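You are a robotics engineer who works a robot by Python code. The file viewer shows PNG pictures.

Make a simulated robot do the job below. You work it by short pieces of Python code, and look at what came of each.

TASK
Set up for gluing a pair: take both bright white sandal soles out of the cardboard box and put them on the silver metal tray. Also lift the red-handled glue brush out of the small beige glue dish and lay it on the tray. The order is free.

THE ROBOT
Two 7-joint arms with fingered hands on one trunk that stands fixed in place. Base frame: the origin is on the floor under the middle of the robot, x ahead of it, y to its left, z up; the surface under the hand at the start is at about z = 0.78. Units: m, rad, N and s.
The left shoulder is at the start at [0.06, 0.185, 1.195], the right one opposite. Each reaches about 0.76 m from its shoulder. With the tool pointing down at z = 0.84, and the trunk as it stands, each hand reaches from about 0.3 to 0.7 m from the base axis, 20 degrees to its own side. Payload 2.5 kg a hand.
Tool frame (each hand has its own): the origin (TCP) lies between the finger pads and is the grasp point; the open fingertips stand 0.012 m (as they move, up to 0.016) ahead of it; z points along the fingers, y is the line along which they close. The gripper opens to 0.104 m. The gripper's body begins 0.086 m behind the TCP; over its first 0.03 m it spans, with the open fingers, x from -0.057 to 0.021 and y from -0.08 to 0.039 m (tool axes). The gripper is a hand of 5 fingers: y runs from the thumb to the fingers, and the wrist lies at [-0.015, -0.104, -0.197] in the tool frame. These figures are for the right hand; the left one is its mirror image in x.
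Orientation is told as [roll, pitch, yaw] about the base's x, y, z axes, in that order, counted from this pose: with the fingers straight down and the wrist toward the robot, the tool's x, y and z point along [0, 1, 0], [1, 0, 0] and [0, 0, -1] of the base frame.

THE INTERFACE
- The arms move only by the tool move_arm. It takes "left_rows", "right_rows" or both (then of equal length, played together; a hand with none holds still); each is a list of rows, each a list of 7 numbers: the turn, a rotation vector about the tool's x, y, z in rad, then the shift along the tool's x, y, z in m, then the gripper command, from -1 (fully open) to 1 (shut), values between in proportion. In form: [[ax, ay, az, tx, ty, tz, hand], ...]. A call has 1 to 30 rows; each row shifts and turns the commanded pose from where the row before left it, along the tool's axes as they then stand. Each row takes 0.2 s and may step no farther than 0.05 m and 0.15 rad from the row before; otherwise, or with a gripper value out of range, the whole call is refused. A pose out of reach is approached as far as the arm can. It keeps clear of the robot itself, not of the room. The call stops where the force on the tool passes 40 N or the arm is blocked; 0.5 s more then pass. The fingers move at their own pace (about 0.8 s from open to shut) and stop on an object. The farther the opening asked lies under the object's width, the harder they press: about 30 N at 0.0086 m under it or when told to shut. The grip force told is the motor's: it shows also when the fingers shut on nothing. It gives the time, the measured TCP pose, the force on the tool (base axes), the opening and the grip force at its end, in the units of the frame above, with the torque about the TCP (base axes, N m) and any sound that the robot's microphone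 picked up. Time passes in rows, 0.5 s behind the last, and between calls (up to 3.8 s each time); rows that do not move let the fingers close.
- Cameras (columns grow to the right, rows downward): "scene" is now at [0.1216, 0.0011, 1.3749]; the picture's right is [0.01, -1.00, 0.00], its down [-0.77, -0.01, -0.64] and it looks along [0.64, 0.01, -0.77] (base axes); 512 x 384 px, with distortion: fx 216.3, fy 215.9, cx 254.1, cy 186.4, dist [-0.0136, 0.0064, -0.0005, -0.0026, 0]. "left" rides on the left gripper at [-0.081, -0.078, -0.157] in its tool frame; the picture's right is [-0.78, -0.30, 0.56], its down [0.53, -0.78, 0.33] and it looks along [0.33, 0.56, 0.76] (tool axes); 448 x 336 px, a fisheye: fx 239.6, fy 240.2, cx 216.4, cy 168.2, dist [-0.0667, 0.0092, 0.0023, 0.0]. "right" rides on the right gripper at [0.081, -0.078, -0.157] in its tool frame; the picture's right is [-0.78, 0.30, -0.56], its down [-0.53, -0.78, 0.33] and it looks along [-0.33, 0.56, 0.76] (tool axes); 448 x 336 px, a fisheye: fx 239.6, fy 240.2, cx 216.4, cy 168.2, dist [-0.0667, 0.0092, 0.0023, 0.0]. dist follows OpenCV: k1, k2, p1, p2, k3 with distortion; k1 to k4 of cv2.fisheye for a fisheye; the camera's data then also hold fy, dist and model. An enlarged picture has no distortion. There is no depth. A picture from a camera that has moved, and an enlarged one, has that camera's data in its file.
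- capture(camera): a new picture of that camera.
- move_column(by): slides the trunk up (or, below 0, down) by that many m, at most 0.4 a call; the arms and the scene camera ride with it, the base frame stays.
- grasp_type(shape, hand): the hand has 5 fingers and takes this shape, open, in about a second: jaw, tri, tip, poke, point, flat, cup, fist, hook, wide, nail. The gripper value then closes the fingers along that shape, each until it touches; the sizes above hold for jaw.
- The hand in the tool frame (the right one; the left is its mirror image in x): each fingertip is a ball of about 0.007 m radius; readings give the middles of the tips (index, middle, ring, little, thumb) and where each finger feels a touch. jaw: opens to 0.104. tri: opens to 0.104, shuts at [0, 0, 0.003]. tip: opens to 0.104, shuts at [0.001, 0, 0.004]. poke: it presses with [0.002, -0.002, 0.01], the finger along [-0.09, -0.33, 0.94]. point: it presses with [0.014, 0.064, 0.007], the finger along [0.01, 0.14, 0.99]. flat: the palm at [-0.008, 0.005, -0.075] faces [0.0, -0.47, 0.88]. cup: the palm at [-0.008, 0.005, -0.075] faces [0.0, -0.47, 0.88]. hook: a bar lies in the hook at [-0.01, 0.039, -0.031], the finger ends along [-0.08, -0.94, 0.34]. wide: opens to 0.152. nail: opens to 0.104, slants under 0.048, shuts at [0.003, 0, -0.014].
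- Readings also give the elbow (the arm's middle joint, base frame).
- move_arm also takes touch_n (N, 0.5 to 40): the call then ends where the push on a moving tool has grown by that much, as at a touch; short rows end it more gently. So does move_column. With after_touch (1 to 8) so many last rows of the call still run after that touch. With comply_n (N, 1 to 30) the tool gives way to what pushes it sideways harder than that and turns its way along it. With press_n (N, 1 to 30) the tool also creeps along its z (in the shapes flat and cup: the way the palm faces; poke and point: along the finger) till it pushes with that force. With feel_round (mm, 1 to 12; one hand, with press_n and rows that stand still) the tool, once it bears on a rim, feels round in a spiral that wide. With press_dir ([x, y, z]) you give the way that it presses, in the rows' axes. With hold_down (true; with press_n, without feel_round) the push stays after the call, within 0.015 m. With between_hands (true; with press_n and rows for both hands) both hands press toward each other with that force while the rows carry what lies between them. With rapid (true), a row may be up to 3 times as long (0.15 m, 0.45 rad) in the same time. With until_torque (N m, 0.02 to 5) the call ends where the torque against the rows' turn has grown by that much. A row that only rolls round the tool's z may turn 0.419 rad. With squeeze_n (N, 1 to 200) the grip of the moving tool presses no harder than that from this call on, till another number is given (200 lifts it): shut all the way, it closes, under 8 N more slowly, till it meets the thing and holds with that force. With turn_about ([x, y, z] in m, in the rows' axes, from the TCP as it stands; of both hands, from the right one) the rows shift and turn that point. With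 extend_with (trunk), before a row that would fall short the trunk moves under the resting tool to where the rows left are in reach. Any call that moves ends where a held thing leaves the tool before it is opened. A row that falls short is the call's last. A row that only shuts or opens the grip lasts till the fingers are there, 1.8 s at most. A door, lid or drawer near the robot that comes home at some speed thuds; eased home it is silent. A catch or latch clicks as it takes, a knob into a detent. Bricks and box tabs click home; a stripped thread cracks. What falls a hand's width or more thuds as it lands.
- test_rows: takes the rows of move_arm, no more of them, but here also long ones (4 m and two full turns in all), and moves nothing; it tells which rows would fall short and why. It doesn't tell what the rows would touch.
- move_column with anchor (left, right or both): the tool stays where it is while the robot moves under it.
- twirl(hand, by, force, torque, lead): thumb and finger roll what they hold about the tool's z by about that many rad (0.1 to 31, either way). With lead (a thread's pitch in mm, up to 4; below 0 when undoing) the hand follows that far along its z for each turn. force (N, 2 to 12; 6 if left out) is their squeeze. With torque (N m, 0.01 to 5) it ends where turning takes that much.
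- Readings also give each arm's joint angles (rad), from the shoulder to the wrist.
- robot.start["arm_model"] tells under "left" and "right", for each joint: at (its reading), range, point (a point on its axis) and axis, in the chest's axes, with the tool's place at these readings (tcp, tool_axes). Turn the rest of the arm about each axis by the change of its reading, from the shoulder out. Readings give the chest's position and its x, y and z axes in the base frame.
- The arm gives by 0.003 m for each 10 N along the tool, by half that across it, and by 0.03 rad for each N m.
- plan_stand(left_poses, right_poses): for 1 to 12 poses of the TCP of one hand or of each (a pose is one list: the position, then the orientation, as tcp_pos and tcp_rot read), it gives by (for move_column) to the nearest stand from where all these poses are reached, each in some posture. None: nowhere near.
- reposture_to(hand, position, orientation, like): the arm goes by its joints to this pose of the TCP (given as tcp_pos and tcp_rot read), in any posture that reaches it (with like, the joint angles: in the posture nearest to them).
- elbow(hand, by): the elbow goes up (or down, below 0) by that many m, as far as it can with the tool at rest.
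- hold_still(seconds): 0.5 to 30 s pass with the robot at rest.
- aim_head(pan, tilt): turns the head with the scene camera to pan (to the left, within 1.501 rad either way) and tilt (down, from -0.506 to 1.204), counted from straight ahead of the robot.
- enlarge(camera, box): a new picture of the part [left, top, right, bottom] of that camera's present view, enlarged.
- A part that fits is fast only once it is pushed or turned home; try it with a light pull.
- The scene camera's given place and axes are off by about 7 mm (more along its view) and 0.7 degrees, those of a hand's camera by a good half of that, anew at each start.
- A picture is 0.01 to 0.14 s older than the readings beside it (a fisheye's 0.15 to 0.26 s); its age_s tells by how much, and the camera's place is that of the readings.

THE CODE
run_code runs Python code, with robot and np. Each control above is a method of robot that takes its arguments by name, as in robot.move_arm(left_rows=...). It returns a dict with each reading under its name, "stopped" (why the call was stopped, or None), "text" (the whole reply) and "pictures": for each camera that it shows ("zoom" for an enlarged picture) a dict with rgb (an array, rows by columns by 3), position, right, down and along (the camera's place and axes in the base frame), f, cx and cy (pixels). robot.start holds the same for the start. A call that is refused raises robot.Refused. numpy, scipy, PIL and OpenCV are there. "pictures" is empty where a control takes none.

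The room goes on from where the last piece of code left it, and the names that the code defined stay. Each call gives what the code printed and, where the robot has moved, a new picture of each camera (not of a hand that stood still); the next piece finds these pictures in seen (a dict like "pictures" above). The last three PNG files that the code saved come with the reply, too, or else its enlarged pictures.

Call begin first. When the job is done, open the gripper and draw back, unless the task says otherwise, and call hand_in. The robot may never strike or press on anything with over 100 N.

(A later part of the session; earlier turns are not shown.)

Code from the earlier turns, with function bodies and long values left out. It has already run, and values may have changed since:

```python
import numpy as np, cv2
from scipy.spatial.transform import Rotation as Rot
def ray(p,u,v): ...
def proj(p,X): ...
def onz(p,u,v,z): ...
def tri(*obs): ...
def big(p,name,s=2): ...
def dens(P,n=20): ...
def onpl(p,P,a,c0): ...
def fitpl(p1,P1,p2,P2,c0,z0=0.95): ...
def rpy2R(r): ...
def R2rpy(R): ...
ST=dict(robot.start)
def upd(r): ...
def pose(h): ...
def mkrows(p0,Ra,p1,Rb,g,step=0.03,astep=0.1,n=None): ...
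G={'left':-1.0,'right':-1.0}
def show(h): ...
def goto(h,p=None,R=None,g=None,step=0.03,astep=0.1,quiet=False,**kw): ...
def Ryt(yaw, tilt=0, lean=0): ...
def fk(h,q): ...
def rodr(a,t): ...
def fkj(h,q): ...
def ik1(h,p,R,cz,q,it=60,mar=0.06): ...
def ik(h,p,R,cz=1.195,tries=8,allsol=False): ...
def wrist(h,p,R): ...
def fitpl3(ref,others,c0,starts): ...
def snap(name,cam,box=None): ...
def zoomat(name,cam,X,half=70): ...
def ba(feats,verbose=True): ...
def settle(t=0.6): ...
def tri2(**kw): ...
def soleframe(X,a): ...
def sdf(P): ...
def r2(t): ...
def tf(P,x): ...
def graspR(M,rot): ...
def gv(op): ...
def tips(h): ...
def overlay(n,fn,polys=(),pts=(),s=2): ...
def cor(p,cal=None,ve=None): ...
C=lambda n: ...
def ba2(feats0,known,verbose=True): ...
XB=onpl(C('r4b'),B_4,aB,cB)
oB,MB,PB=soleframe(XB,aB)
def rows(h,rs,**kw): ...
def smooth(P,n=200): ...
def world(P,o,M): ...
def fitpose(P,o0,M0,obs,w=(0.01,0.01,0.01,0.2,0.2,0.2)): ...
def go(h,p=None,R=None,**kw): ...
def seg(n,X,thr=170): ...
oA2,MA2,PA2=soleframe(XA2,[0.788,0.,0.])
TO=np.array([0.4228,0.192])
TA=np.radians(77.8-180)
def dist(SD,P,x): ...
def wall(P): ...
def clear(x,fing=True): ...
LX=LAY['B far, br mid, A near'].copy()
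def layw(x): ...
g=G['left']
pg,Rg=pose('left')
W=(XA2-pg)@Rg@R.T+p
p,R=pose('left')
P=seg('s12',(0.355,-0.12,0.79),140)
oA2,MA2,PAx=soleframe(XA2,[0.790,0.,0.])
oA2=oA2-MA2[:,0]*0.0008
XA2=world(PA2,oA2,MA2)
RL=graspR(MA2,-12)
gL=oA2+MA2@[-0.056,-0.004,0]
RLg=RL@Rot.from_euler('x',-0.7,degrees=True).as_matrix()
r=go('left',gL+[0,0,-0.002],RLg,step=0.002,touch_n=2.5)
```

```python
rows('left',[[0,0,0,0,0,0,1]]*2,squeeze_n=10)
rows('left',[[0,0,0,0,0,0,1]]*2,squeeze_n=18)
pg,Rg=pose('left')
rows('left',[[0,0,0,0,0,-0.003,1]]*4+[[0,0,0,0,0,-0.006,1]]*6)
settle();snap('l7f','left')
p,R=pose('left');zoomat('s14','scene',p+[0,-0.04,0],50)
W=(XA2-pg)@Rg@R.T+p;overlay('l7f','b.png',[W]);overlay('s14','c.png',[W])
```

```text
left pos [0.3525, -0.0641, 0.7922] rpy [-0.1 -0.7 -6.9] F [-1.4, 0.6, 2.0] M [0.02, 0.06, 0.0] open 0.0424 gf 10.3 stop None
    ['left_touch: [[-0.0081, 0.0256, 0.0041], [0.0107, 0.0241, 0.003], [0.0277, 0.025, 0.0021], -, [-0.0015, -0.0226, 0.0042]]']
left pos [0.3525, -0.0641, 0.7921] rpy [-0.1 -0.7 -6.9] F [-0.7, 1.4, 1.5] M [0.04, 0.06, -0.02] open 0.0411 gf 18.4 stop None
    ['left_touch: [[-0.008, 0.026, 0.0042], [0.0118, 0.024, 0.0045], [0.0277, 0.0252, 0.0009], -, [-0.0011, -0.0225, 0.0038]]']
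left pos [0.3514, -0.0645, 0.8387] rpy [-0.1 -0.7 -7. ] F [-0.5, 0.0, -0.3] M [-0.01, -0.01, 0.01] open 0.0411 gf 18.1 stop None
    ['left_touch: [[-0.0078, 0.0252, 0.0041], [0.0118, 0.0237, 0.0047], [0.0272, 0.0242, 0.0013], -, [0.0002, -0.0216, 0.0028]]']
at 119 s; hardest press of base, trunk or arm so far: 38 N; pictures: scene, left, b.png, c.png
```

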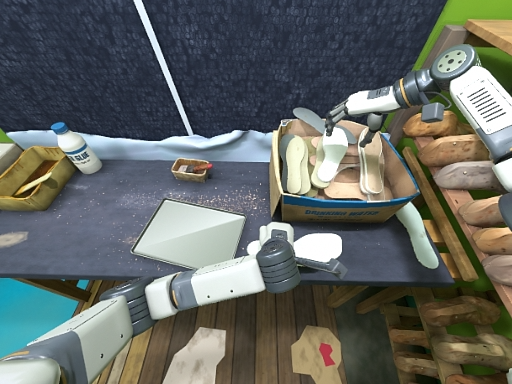

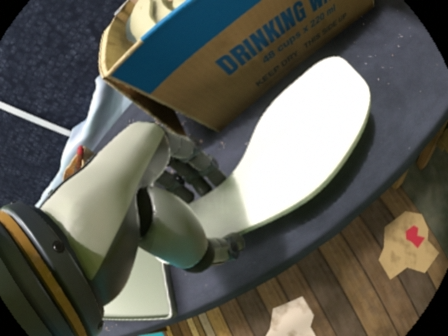

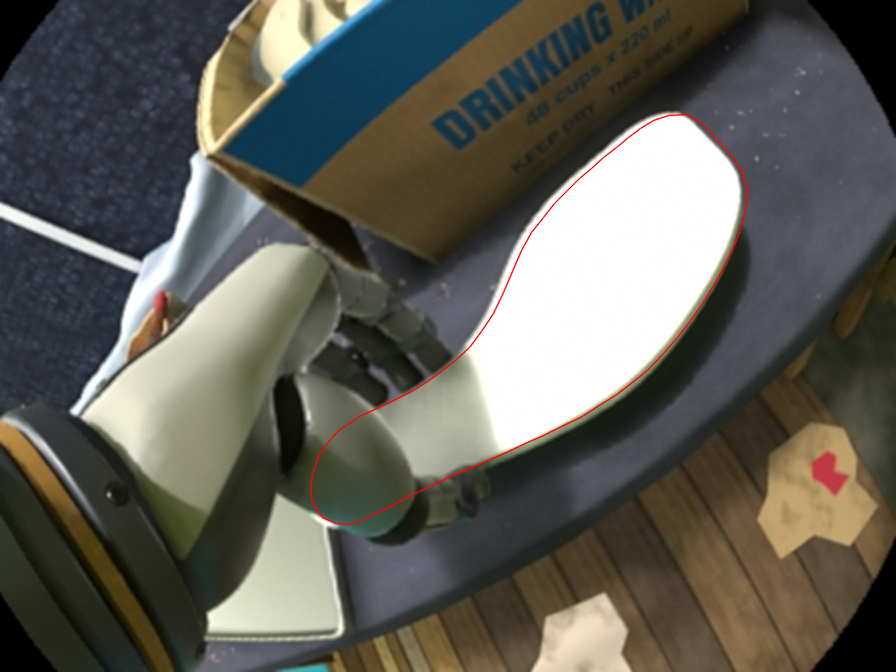

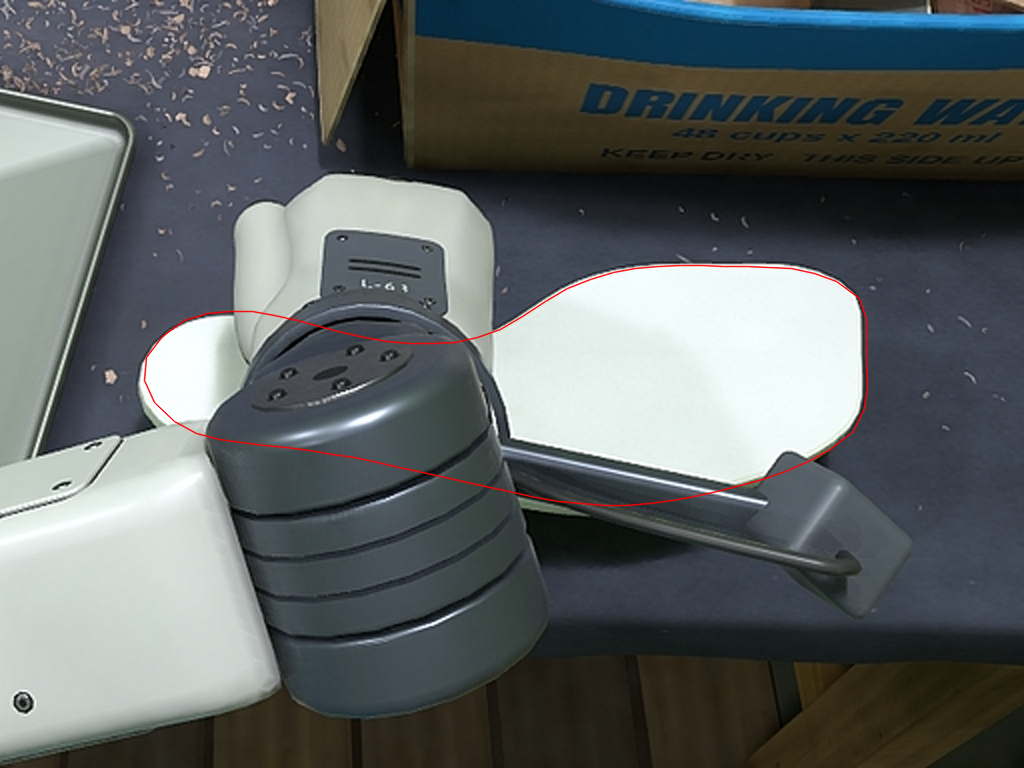

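```python
HA=(Rg.T@(oA2-MA2[:,0]*0.001-pg),Rg.T@MA2)
def handfor(H,o,M): R=M@H[1].T;return o-R@H[0],R
def objof(h,H): p,R=pose(h);return p+R@H[0],R@H[1]
ot,Mt=layw(LX[:3]);pt,Rt=handfor(HA,ot,Mt);print(ot,pt,np.degrees(R2rpy(Rt)))
go('left',(0.355,-0.05,0.86),None,step=0.012)
go('left',pt+[0,0,0.065],Rt,step=0.018)
go('left',pt+[0,0,0.025],Rt,step=0.01);settle();show('left')
def rect(hx,hy,z): return np.c_[TO+dens(np.array([(-hx,-hy),(hx,-hy),(hx,hy),(-hx,hy)]),10)@r2(TA).T,np.full(40,z)]
W=world(PA2,*objof('left',HA));Wt=world(PA2,ot,Mt)
snap('l7f','left');zoomat('s14','scene',(0.42,0.19,0.79),52)
overlay('l7f','b.png',[W,rect(.143,.099,0.792)]);overlay('s14','c.png',[W,rect(.143,.099,0.792)])
```

```text
[0.3746 0.1871 0.79  ] [0.3757 0.2422 0.7921] [ -0.1146  -0.7448 -16.6928]
left pos [0.3552, -0.0496, 0.8608] rpy [-0.1 -0.7 -7. ] F [0.8, 0.2, 0.9] M [0.02, 0.01, 0.0] open 0.0409 gf 18.0 stop None
    elbow [0.2054, 0.2195, 0.967] q [0.538, 0.194, -1.203, 2.039, -0.016, -1.745, 1.11]
left pos [0.3765, 0.2416, 0.858] rpy [ -0.1  -1.  -17. ] F [-0.2, -0.5, 0.1] M [0.02, -0.01, -0.01] open 0.041 gf 18.3 stop None
    elbow [0.0919, 0.4474, 1.1408] q [0.333, 1.407, -0.85, 2.196, 0.665, -0.716, 0.761]
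left pos [0.3763, 0.2432, 0.8163] rpy [  0.   -0.5 -16.6] F [-0.5, -0.3, -0.8] M [0.04, -0.02, -0.03] open 0.041 gf 18.3 stop None
    elbow [0.0932, 0.4433, 1.1133] q [0.271, 1.312, -0.885, 2.089, 0.545, -0.663, 0.778]
left pos [0.3763, 0.2433, 0.8167] rpy [  0.   -0.5 -16.6] F [-0.3, -0.3, -0.8] M [0.0, -0.02, -0.02] open 0.041 gf 17.7 stop None
at 126 s; hardest press of base, trunk or arm so far: 38 N; pictures: scene, left, b.png, c.png
```

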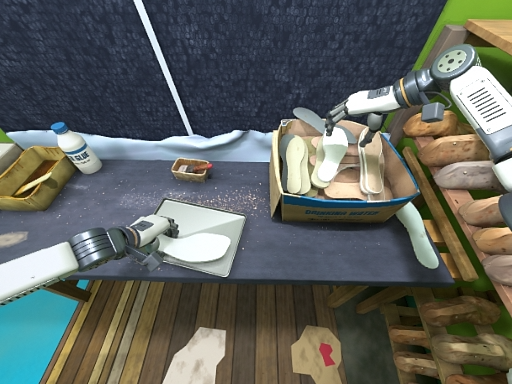

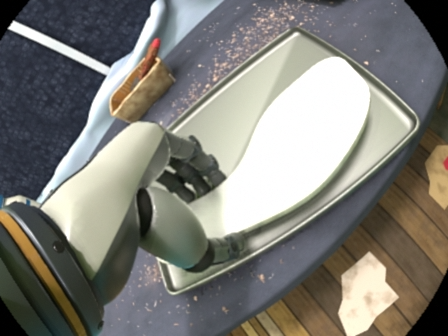

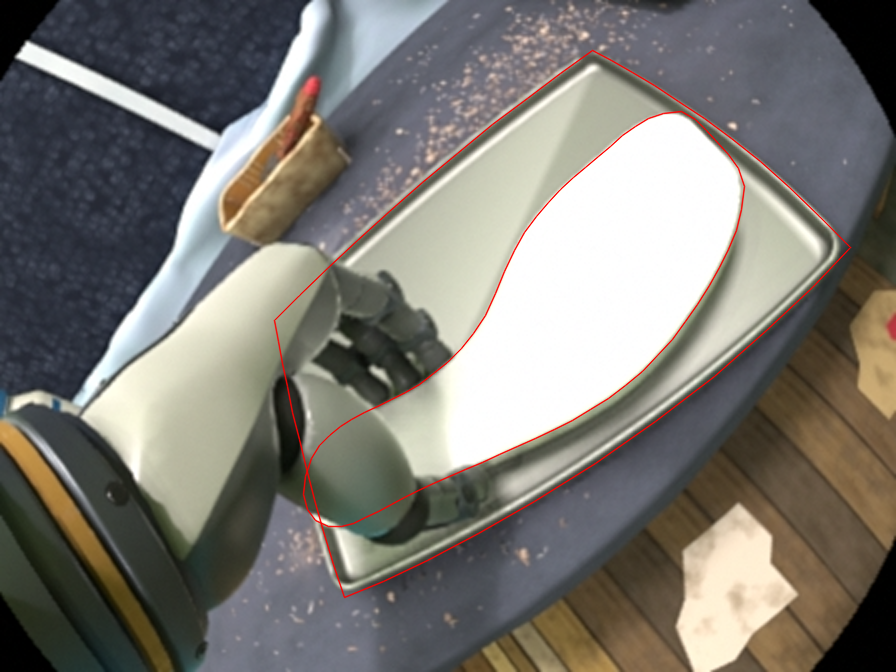

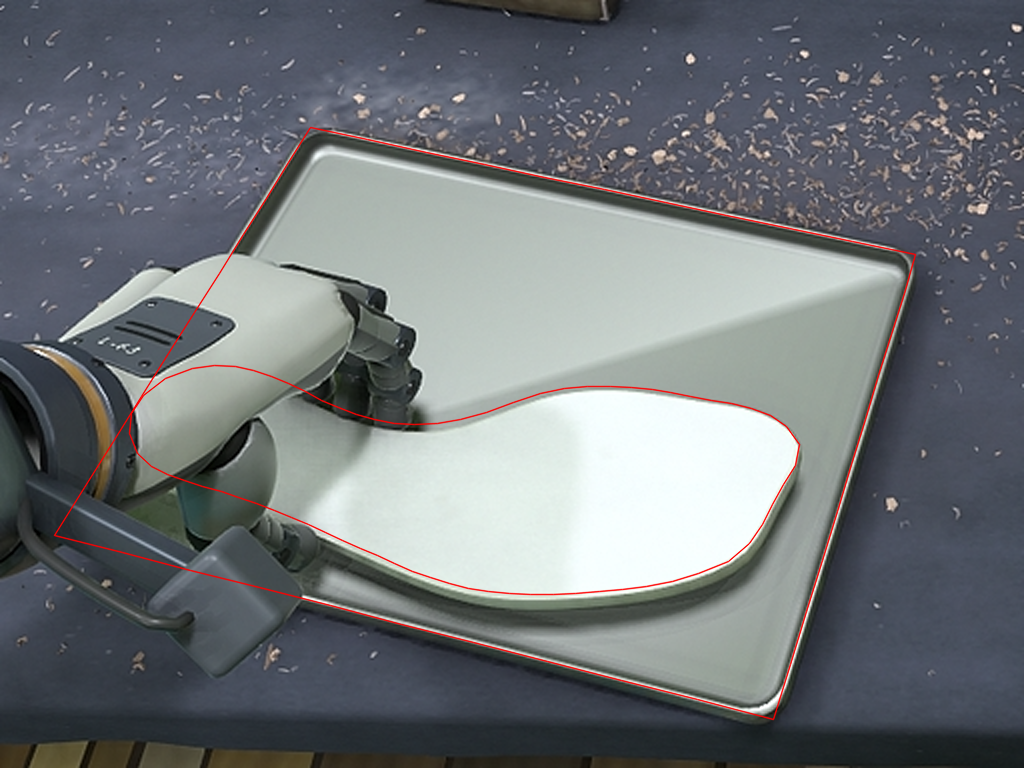

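```python
v=np.r_[r2(TA)[:,1],0];u=np.r_[r2(TA)[:,0],0]
go('left',pt+[0,0,0.014]+v*0.002,Rt,step=0.006)
r=go('left',pt+[0,0,-0.001]+v*0.002,Rt,step=0.002,touch_n=3.0)
print([l for l in r['text'].split('\n') if 'touch' in l]);settle();show('left');print(tips('left'))
snap('l7f','left');zoomat('s14','scene',(0.39,0.19,0.79),40)
overlay('l7f','b.png',[]);overlay('s14','c.png',[])
```

```text
left pos [0.3766, 0.2411, 0.8059] rpy [  0.   -0.5 -16.6] F [0.1, 0.5, 0.5] M [0.02, 0.02, 0.0] open 0.041 gf 17.8 stop None
    elbow [0.0984, 0.4372, 1.1057] q [0.26, 1.283, -0.892, 2.058, 0.52, -0.653, 0.778]
left pos [0.3778, 0.2418, 0.7965] rpy [ -0.3  -0.8 -16.5] F [-0.9, 0.3, 1.3] M [0.03, 0.04, 0.01] open 0.041 gf 18.1 stop stopped in row 7 (left hand): the force on the tool changed by as much as was asked; the commanded pose now lies on the row's line, as far along as the tool got
    elbow [0.0963, 0.4349, 1.1011] q [0.246, 1.262, -0.895, 2.028, 0.497, -0.628, 0.778]
['left_touch: [[-0.0079, 0.0258, 0.0042], [0.0112, 0.0236, 0.003], [0.027, 0.0247, 0.0008], -, [-0.0015, -0.0236, 0.0018]]']
left pos [0.3777, 0.2418, 0.7965] rpy [ -0.3  -0.9 -16.5] F [-0.3, 0.7, 1.5] M [0.05, 0.04, -0.03] open 0.041 gf 18.4 stop None
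[[0.4049 0.2273 0.7925]
 [0.409  0.2447 0.793 ]
 [0.4131 0.2594 0.7965]
 [0.4143 0.275  0.8086]
 [0.3518 0.2495 0.7935]]
at 129 s; hardest press of base, trunk or arm so far: 38 N; pictures: scene, left, b.png, c.png
```

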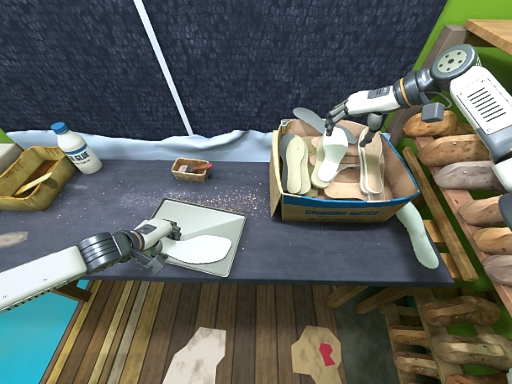

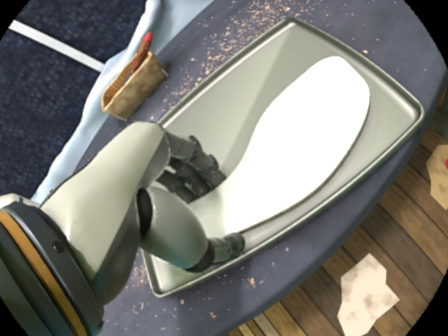

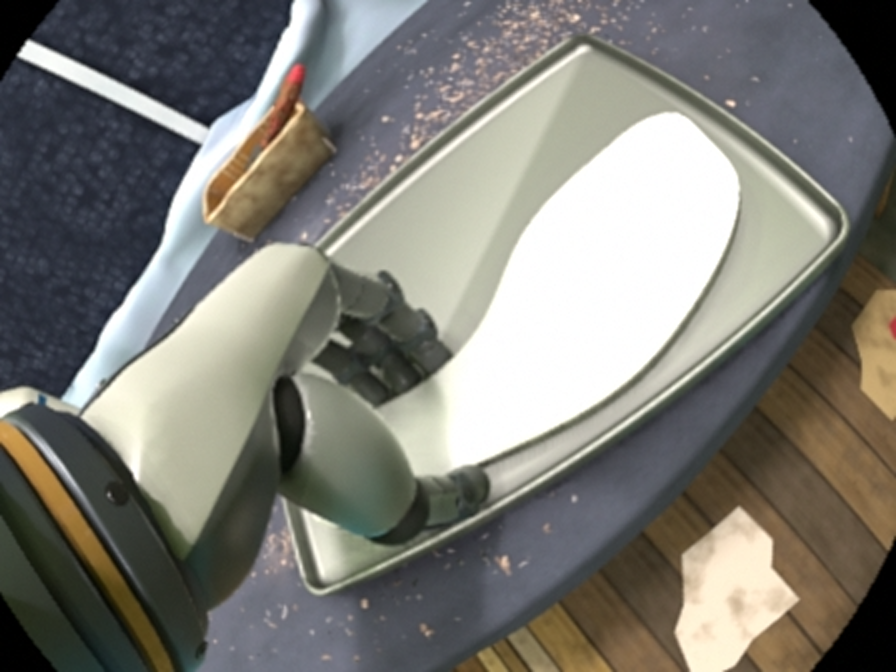

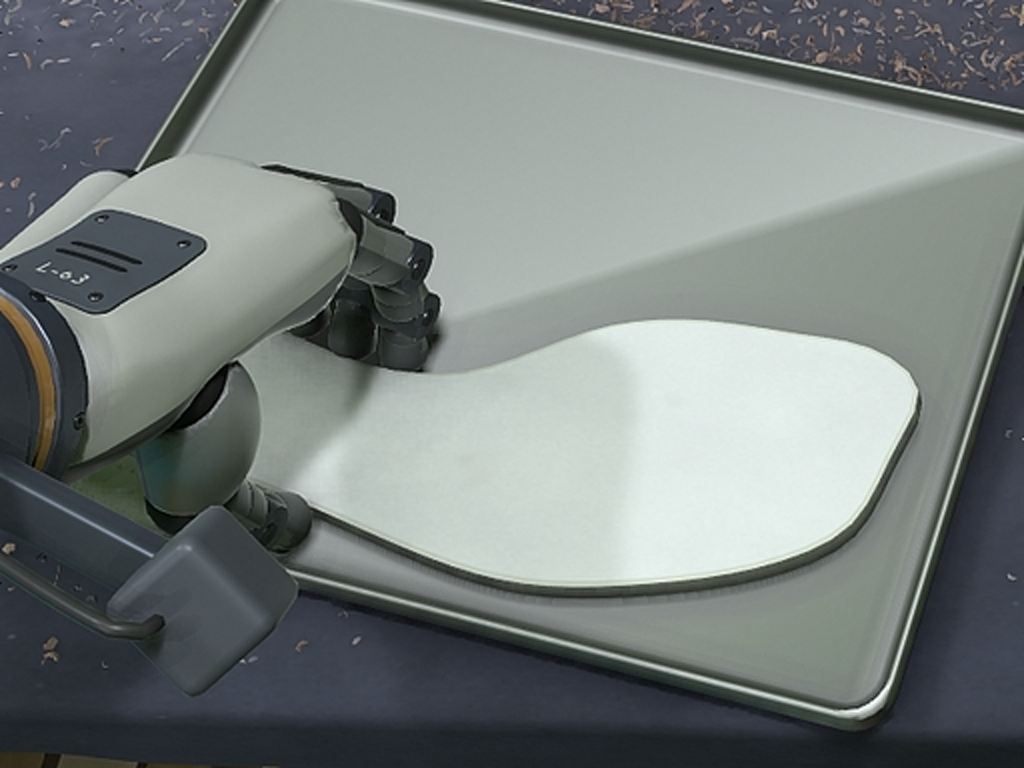

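```python
rows('left',[[0,0,0,0,0,0,gv(0.047)],[0,0,0,0,0,0,gv(0.052)],[0,0,0,0,0,0,gv(0.052)]])
rows('left',[[0,0,0,0,0,-0.004,gv(0.052)]]*3+[[0,0,0,0,0,-0.012,gv(0.066)]]*3)
go('left',(0.45,0.36,0.95),Ryt(-10),step=0.03);settle()
zoomat('s14','scene',(0.42,0.19,0.79),52);snap('l7f','left')
W=world(PA2,ot+[0,0,0.004],Mt)
overlay('l7f','b.png',[W,rect(.143,.099,0.793)]);overlay('s14','c.png',[W,rect(.143,.099,0.793)])
```

```text
left pos [0.3781, 0.2415, 0.7965] rpy [ -0.3  -0.9 -16.5] F [1.3, -0.1, -0.6] M [0.03, -0.01, -0.03] open 0.0505 gf 0.0 stop None
    ['left_touch: [-, -, -, -, [-0.0014, -0.0411, 0.0016]]']
left pos [0.3754, 0.2426, 0.8442] rpy [ -0.3  -0.9 -16.5] F [-0.9, 0.6, -0.3] M [0.0, -0.02, -0.01] open 0.0648 gf 0.0 stop None
left pos [0.4513, 0.3609, 0.9488] rpy [ -0.2  -0.2 -10.5] F [0.5, -0.5, 0.2] M [-0.05, 0.01, 0.03] open 0.0648 gf 0.1 stop None
    elbow [0.0964, 0.4535, 1.1649] q [0.586, 1.457, -0.675, 1.796, 1.374, -0.862, 0.148]
at 135 s; hardest press of base, trunk or arm so far: 38 N; pictures: scene, left, b.png, c.png
```

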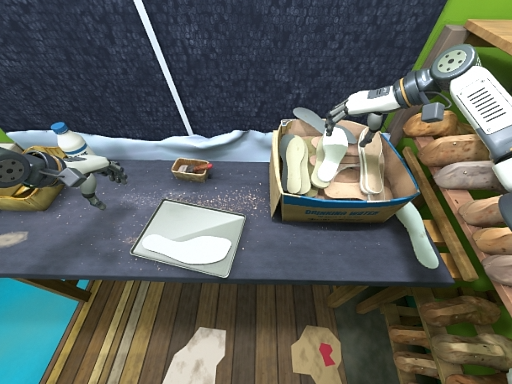

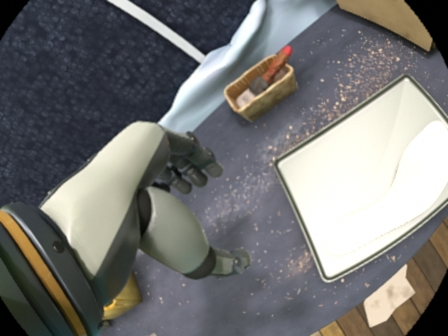

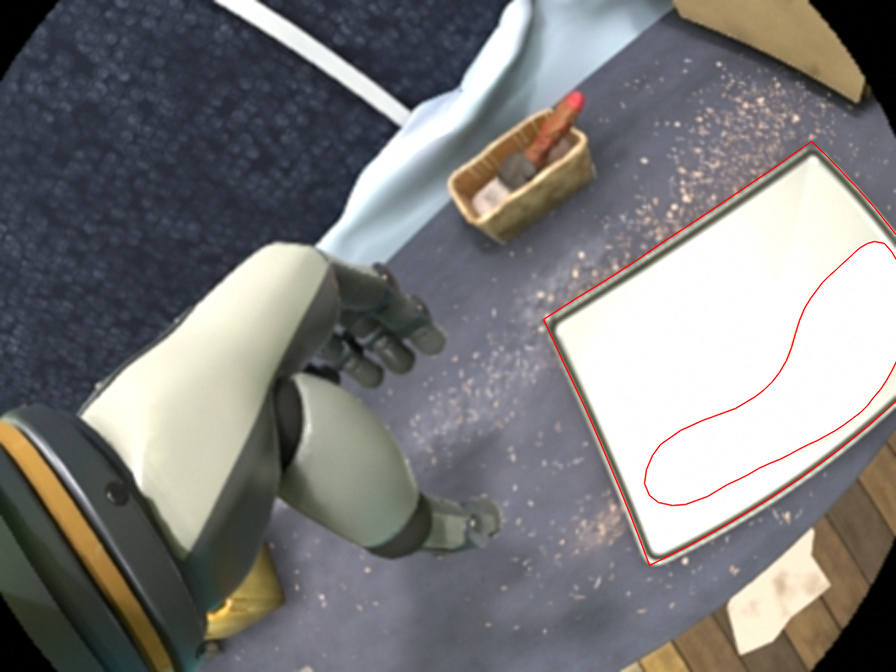

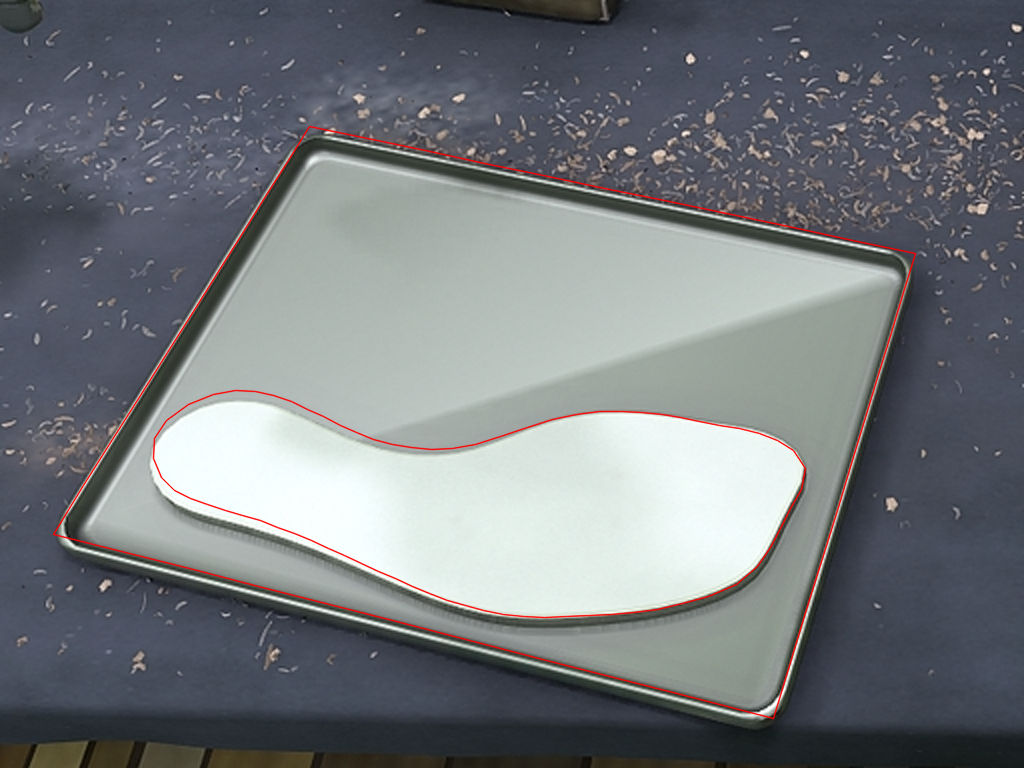

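```python
RB=graspR(MB,-6);gB=oB+MB@[-0.056,-0.002,0]
go('right',gB-RB[:,2]*0.04,RB,g=gv(0.066),step=0.02);settle();show('right')
zoomat('r5b','right',gB+[0,0,0.015],100);zoomat('s5b','scene',gB+[0.02,0,0.02],34)
overlay('r5b','a.png',[smooth(XB)],tips('right'));overlay('s5b','b.png',[smooth(XB)],tips('right'))
```

```text
right pos [0.5777, -0.2157, 0.9781] rpy [-5.4 -6.2 66.5] F [0.2, -0.3, -1.1] M [-0.01, 0.0, 0.01] open 0.0644 gf 0.1 stop None
    elbow [0.2668, -0.3525, 1.1377] q [1.274, 0.735, -1.07, 0.969, 1.829, -1.216, -1.107]
right pos [0.5776, -0.2158, 0.9783] rpy [-5.4 -6.3 66.5] F [-0.3, 0.1, 0.3] M [-0.03, -0.01, 0.03] open 0.0654 gf 0.0 stop None
at 136 s; hardest press of base, trunk or arm so far: 38 N; pictures: scene, right, a.png, b.png
```

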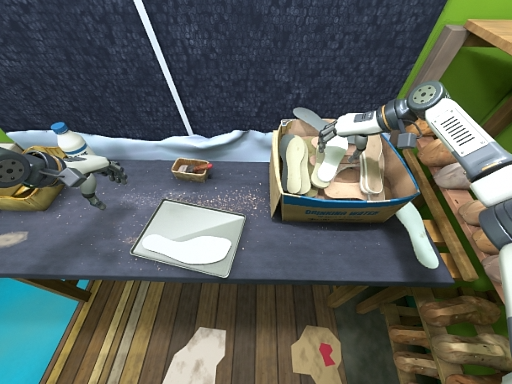

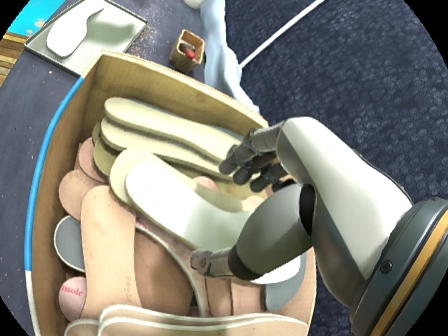

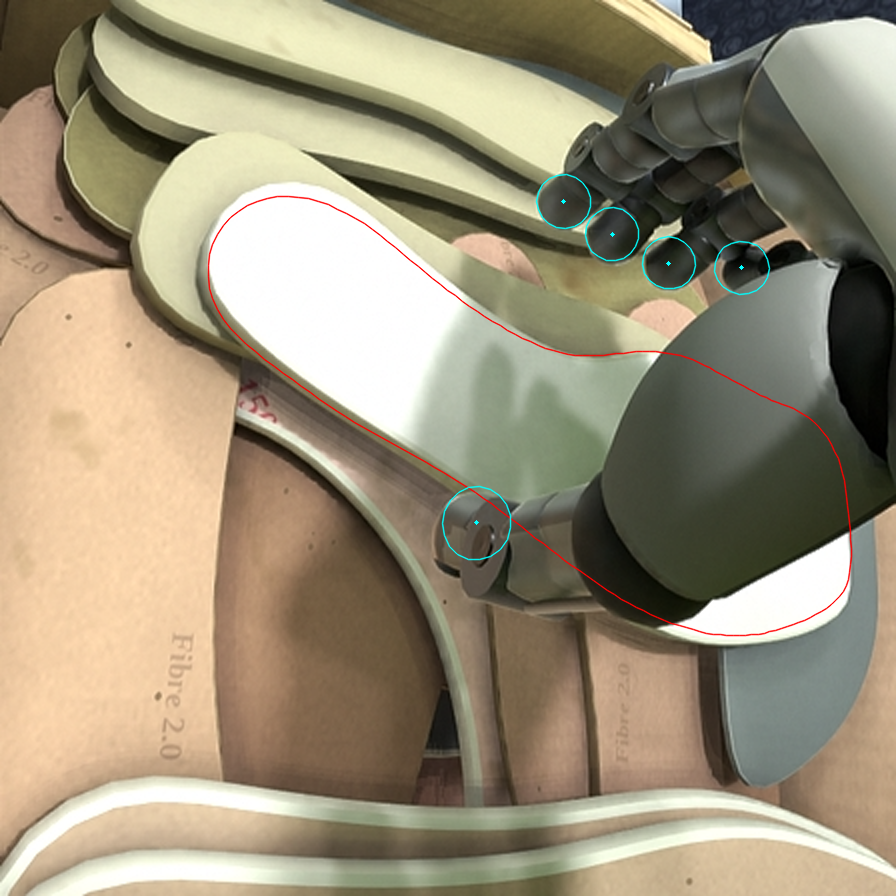

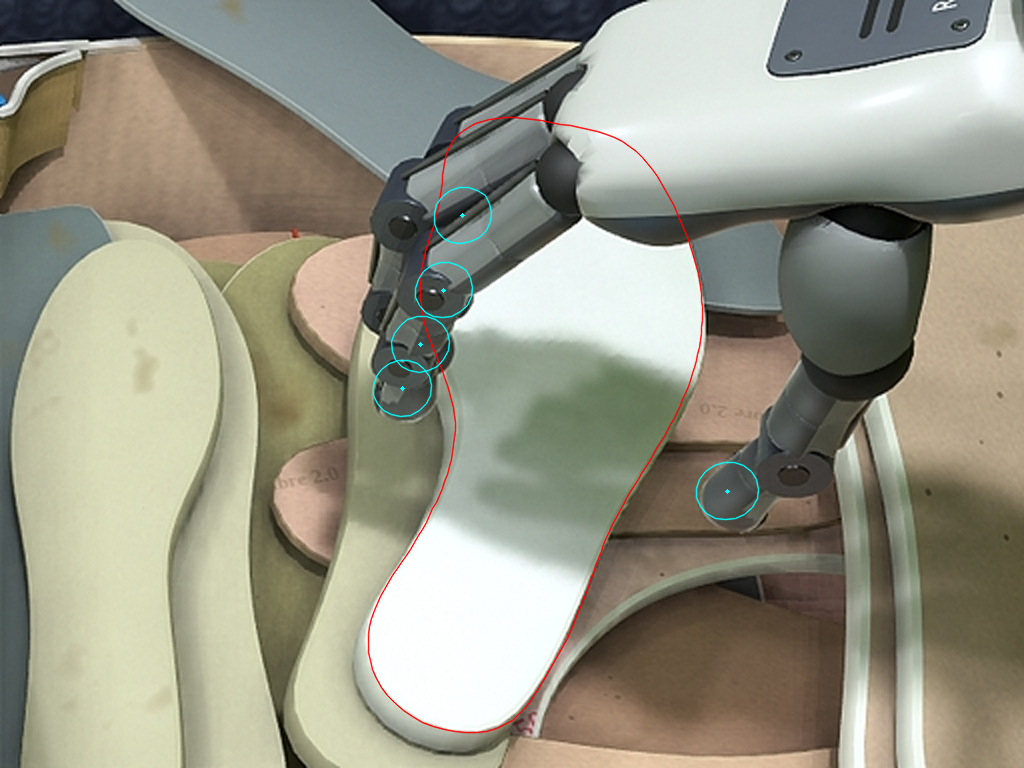

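```python
RBg=RB@Rot.from_euler('x',-1.0,degrees=True).as_matrix();gB2=gB+RB[:,1]*0.001
go('right',gB2-RB[:,2]*0.016,RBg,step=0.012)
r=go('right',gB2+RB[:,2]*0.001,RBg,step=0.002,touch_n=2.0)
print([l for l in r['text'].split('\n') if 'touch' in l]);print((tips('right')-oB)@MB)
settle();zoomat('r6','right',gB,90);zoomat('s6','scene',gB+[0.01,0,0],28)
overlay('r6','a.png',[smooth(XB)]);overlay('s6','b.png',[],[])
```

```text
right pos [0.5808, -0.2172, 0.9513] rpy [-5.6 -7.1 66.3] F [-0.2, -0.5, -0.7] M [-0.03, -0.02, -0.01] open 0.0654 gf 0.1 stop None
    elbow [0.2672, -0.3486, 1.1259] q [1.22, 0.709, -1.054, 0.918, 1.84, -1.178, -1.171]
right pos [0.5863, -0.2131, 0.9377] rpy [-5.3 -7.8 66.4] F [0.4, 0.1, 1.5] M [0.02, -0.02, -0.01] open 0.0652 gf 0.0 stop None
    elbow [0.2709, -0.3412, 1.1219] q [1.197, 0.682, -1.044, 0.878, 1.843, -1.161, -1.208]
['right_touch: [-, [-0.0072, 0.0397, 0.0125], -, -, -]']
[[-0.0544  0.042  -0.0033]
 [-0.038   0.0403 -0.0029]
 [-0.0213  0.0383  0.001 ]
 [-0.0067  0.0398  0.0132]
 [-0.0574 -0.0395 -0.004 ]]
at 140 s; hardest press of base, trunk or arm so far: 38 N; pictures: scene, right, a.png, b.png
```

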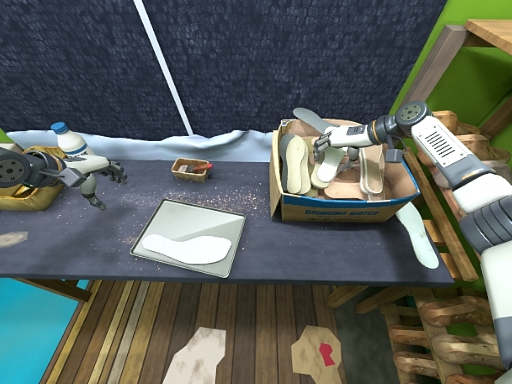

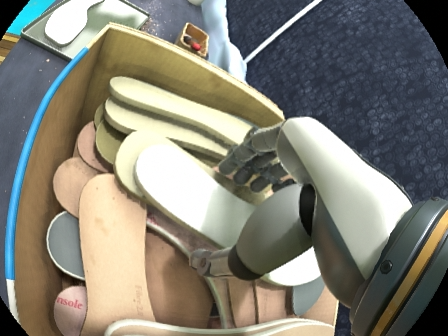

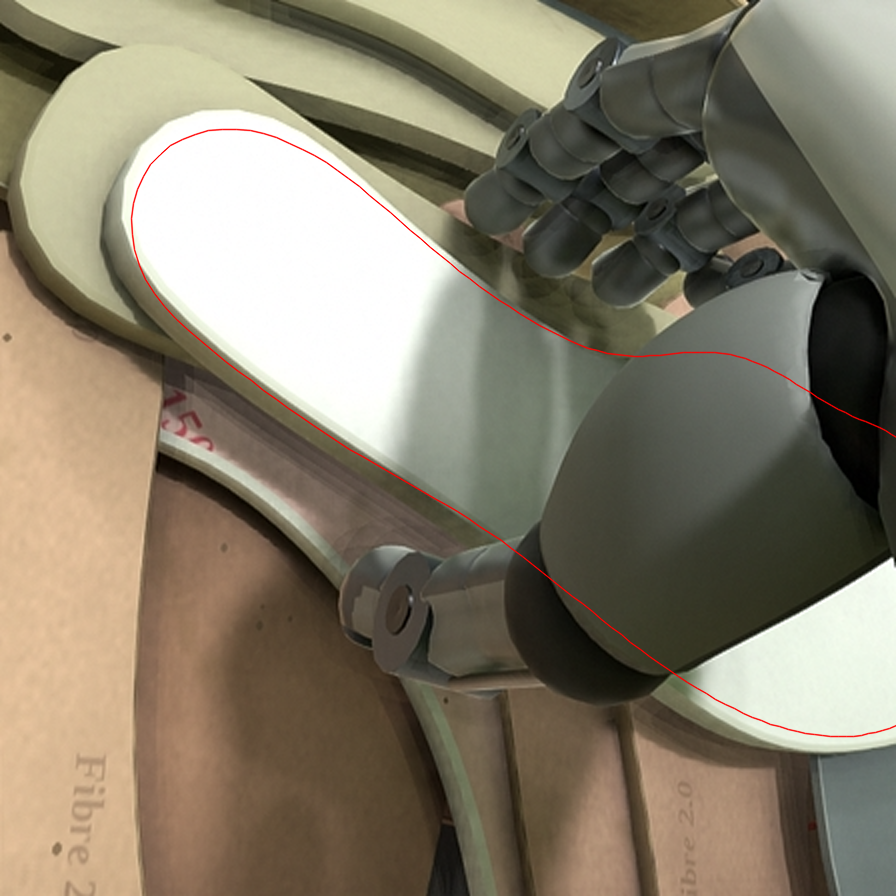

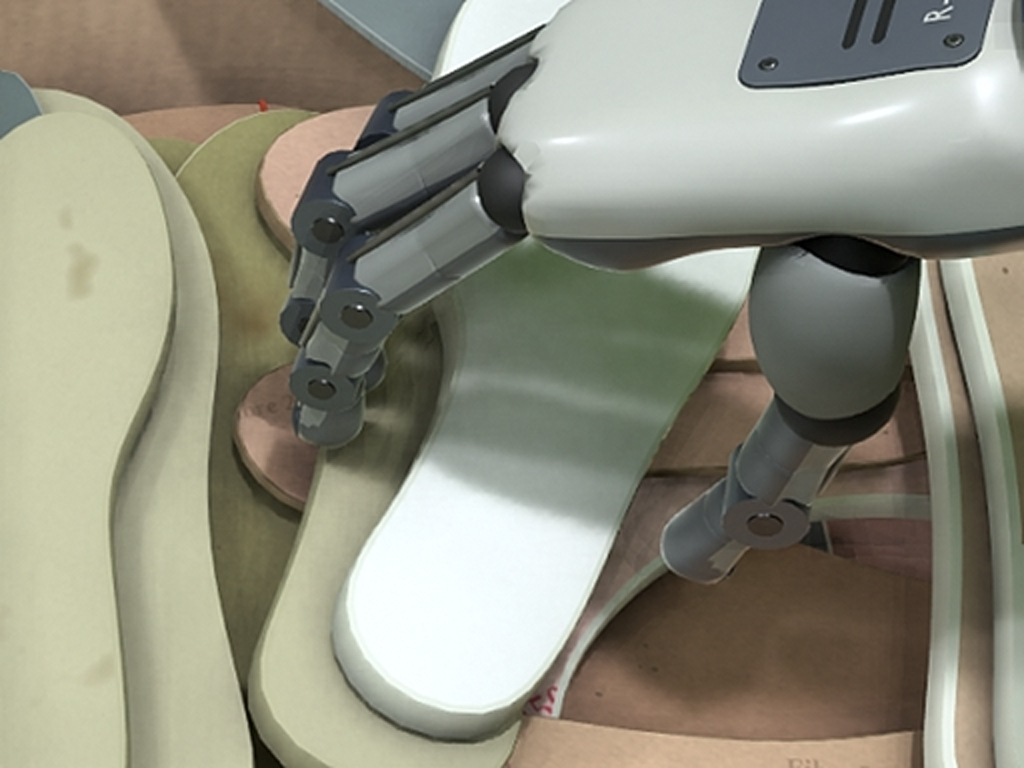

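```python
g=G['right']
rows('right',[[0,0,0,0,0,-0.001,g],[0,0,0,0,-0.003,0,g]])
rows('right',[[0,0,0,0,0,0,gv(0.059)],[0,0,0,0,0,0,gv(0.054)],[0,0,0,0,0,0,gv(0.050)],[0,0,0,0,0,0,1],[0,0,0,0,0,0,1]],squeeze_n=5)
rows('right',[[0,0,0,0,0,0,1]]*2,squeeze_n=10)
rows('right',[[0,0,0,0,0,0,1]]*2,squeeze_n=18)
pg,Rg=pose('right')
rows('right',[[0,0,0,0,0,-0.003,1]]*4+[[0,0,0,0,0,-0.005,1]]*5)
settle();p,R=pose('right');W=(smooth(XB)-pg)@Rg@R.T+p
snap('r7','right');zoomat('s7','scene',p+[0.03,-0.02,-0.01],48)
overlay('r7','a.png',[W]);overlay('s7','b.png',[W])
```

```text
right pos [0.5845, -0.2175, 0.9397] rpy [-5.2 -7.8 66.4] F [-0.2, 0.1, -0.7] M [0.03, -0.02, 0.01] open 0.0664 gf 0.1 stop None
right pos [0.5845, -0.2172, 0.94] rpy [-5.3 -7.8 66.4] F [-1.2, 0.1, 0.9] M [0.03, -0.02, -0.03] open 0.0439 gf 5.0 stop None
    ['right_touch: [[0.0077, 0.0255, 0.0047], -, [-0.0288, 0.0253, 0.001], -, [0.0003, -0.0219, 0.0033]]']
right pos [0.5845, -0.2174, 0.9397] rpy [-5.2 -7.8 66.4] F [-0.6, 0.8, 0.8] M [0.0, 0.0, -0.04] open 0.0431 gf 10.5 stop None
    ['right_touch: [[0.0066, 0.0269, 0.0039], [-0.0101, 0.023, 0.0041], [-0.0286, 0.0272, 0.0005], -, [-0.0009, -0.0217, 0.0026]]']
right pos [0.5846, -0.2173, 0.9398] rpy [-5.2 -7.8 66.4] F [-0.6, -1.7, 0.1] M [-0.03, 0.03, -0.02] open 0.0423 gf 17.6 stop None
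    ['right_touch: [[0.0072, 0.0264, 0.0041], [-0.01, 0.0229, 0.0035], [-0.0295, 0.0272, -0.0001], -, [0.0003, -0.0207, 0.0038]]']
right pos [0.5776, -0.2207, 0.9737] rpy [-5.2 -7.6 66.3] F [-0.1, 0.0, -0.8] M [0.01, 0.03, 0.02] open 0.0407 gf 18.1 stop None
    ['right_touch: [[0.0064, 0.0251, 0.0042], [-0.01, 0.0225, 0.0031], [-0.0287, 0.0284, 0.0001], -, [-0.0003, -0.0215, 0.0028]]']
at 147 s; hardest press of base, trunk or arm so far: 38 N; pictures: scene, right, a.png, b.png
```

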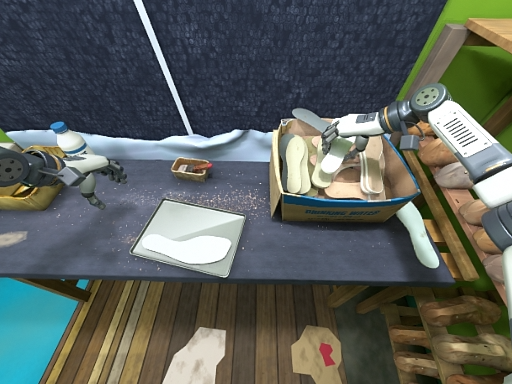

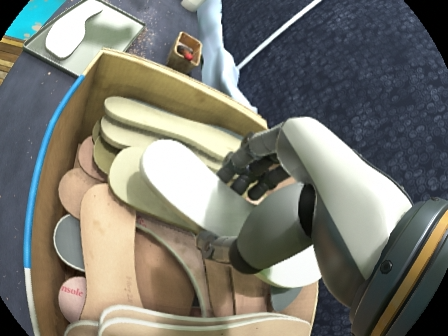

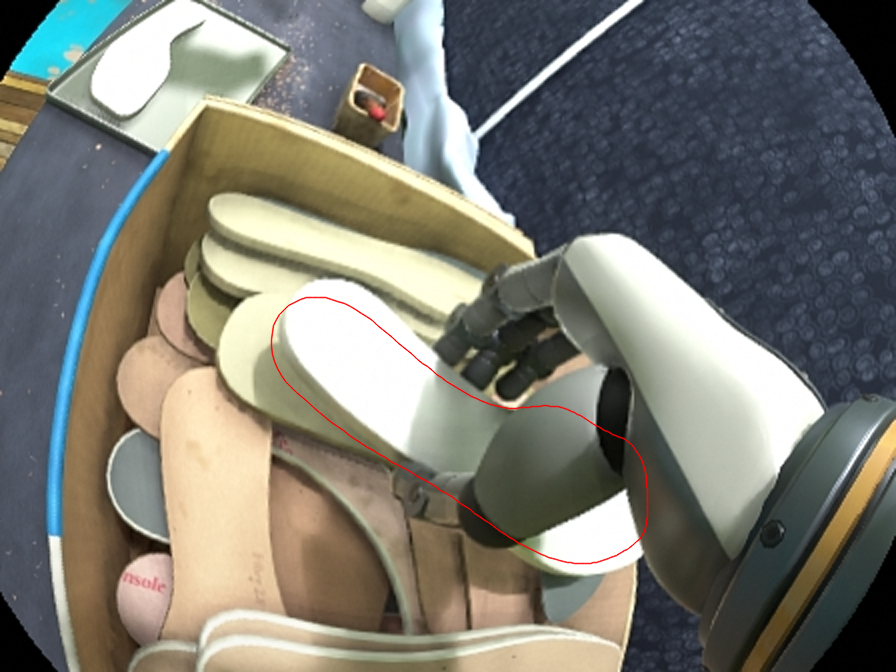

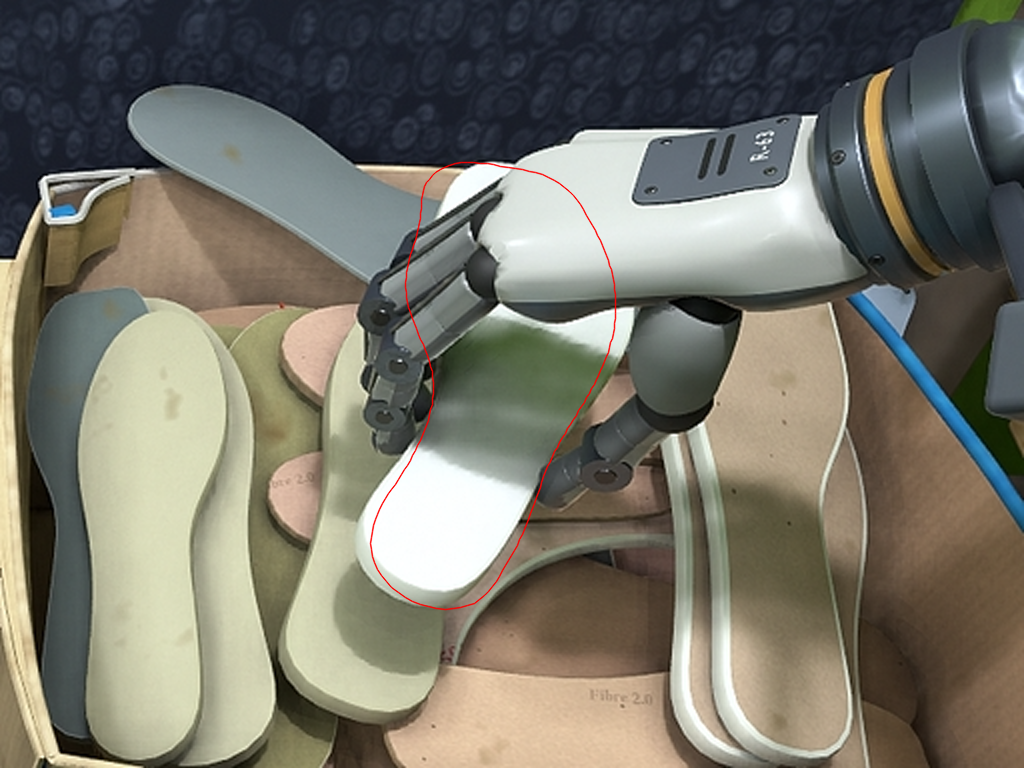

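```python
go('right',(0.578,-0.19,1.06),None,step=0.012)
go('right',(0.54,-0.12,1.07),Ryt(55,-3),step=0.015,astep=0.06)
go('right',(0.47,-0.08,1.07),Ryt(35,0),step=0.015,astep=0.06)
go('right',(0.385,-0.06,1.03),Ryt(0,-3),step=0.015,astep=0.06)
go('right',(0.365,-0.06,0.99),Ryt(-2,-4),step=0.015,astep=0.06)
settle();p,R=pose('right')
snap('r8','right');zoomat('s8','scene',p+[0.0,-0.04,0],70)
overlay('s8','b.png',[],[]);overlay('r8','a.png',[],[])
```

```text
right pos [0.5768, -0.1901, 1.061] rpy [-5.3 -7.6 66.3] F [-0.2, -0.3, -0.8] M [-0.01, 0.02, 0.01] open 0.0407 gf 17.6 stop None
    elbow [0.2748, -0.3495, 1.1713] q [1.443, 0.716, -1.07, 1.031, 1.82, -1.314, -0.927]
right pos [0.54, -0.1183, 1.0699] rpy [-3.3 -0.4 55.1] F [0.4, 0.4, -0.7] M [0.0, -0.01, -0.01] open 0.04 gf 17.6 stop None
    elbow [0.2783, -0.3466, 1.1928] q [1.541, 0.712, -1.237, 1.401, 1.632, -1.239, -0.311]
right pos [0.4711, -0.0799, 1.0705] rpy [ 0.2  0.1 35. ] F [-0.8, -0.1, 0.3] M [0.02, 0.03, -0.03] open 0.04 gf 18.0 stop None
    elbow [0.2632, -0.3649, 1.1973] q [1.569, 0.803, -1.283, 1.881, 1.368, -1.265, 0.485]
right pos [0.3851, -0.0608, 1.0298] rpy [-2.9  0.1  0.1] F [0.4, -0.3, -0.1] M [0.03, -0.03, -0.02] open 0.0404 gf 17.8 stop None
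    elbow [0.2906, -0.3237, 1.1908] q [1.573, 0.613, -1.408, 2.299, 1.031, -1.782, 1.562]
right pos [0.3641, -0.0592, 0.9904] rpy [-3.9 -0.2 -2.1] F [0.5, -0.7, 0.1] M [0.06, -0.01, 0.0] open 0.0404 gf 17.9 stop None
    elbow [0.2997, -0.316, 1.189] q [1.557, 0.578, -1.571, 2.372, 0.937, -1.784, 1.738]
at 156 s; hardest press of base, trunk or arm so far: 38 N; pictures: scene, right, b.png, a.png
```

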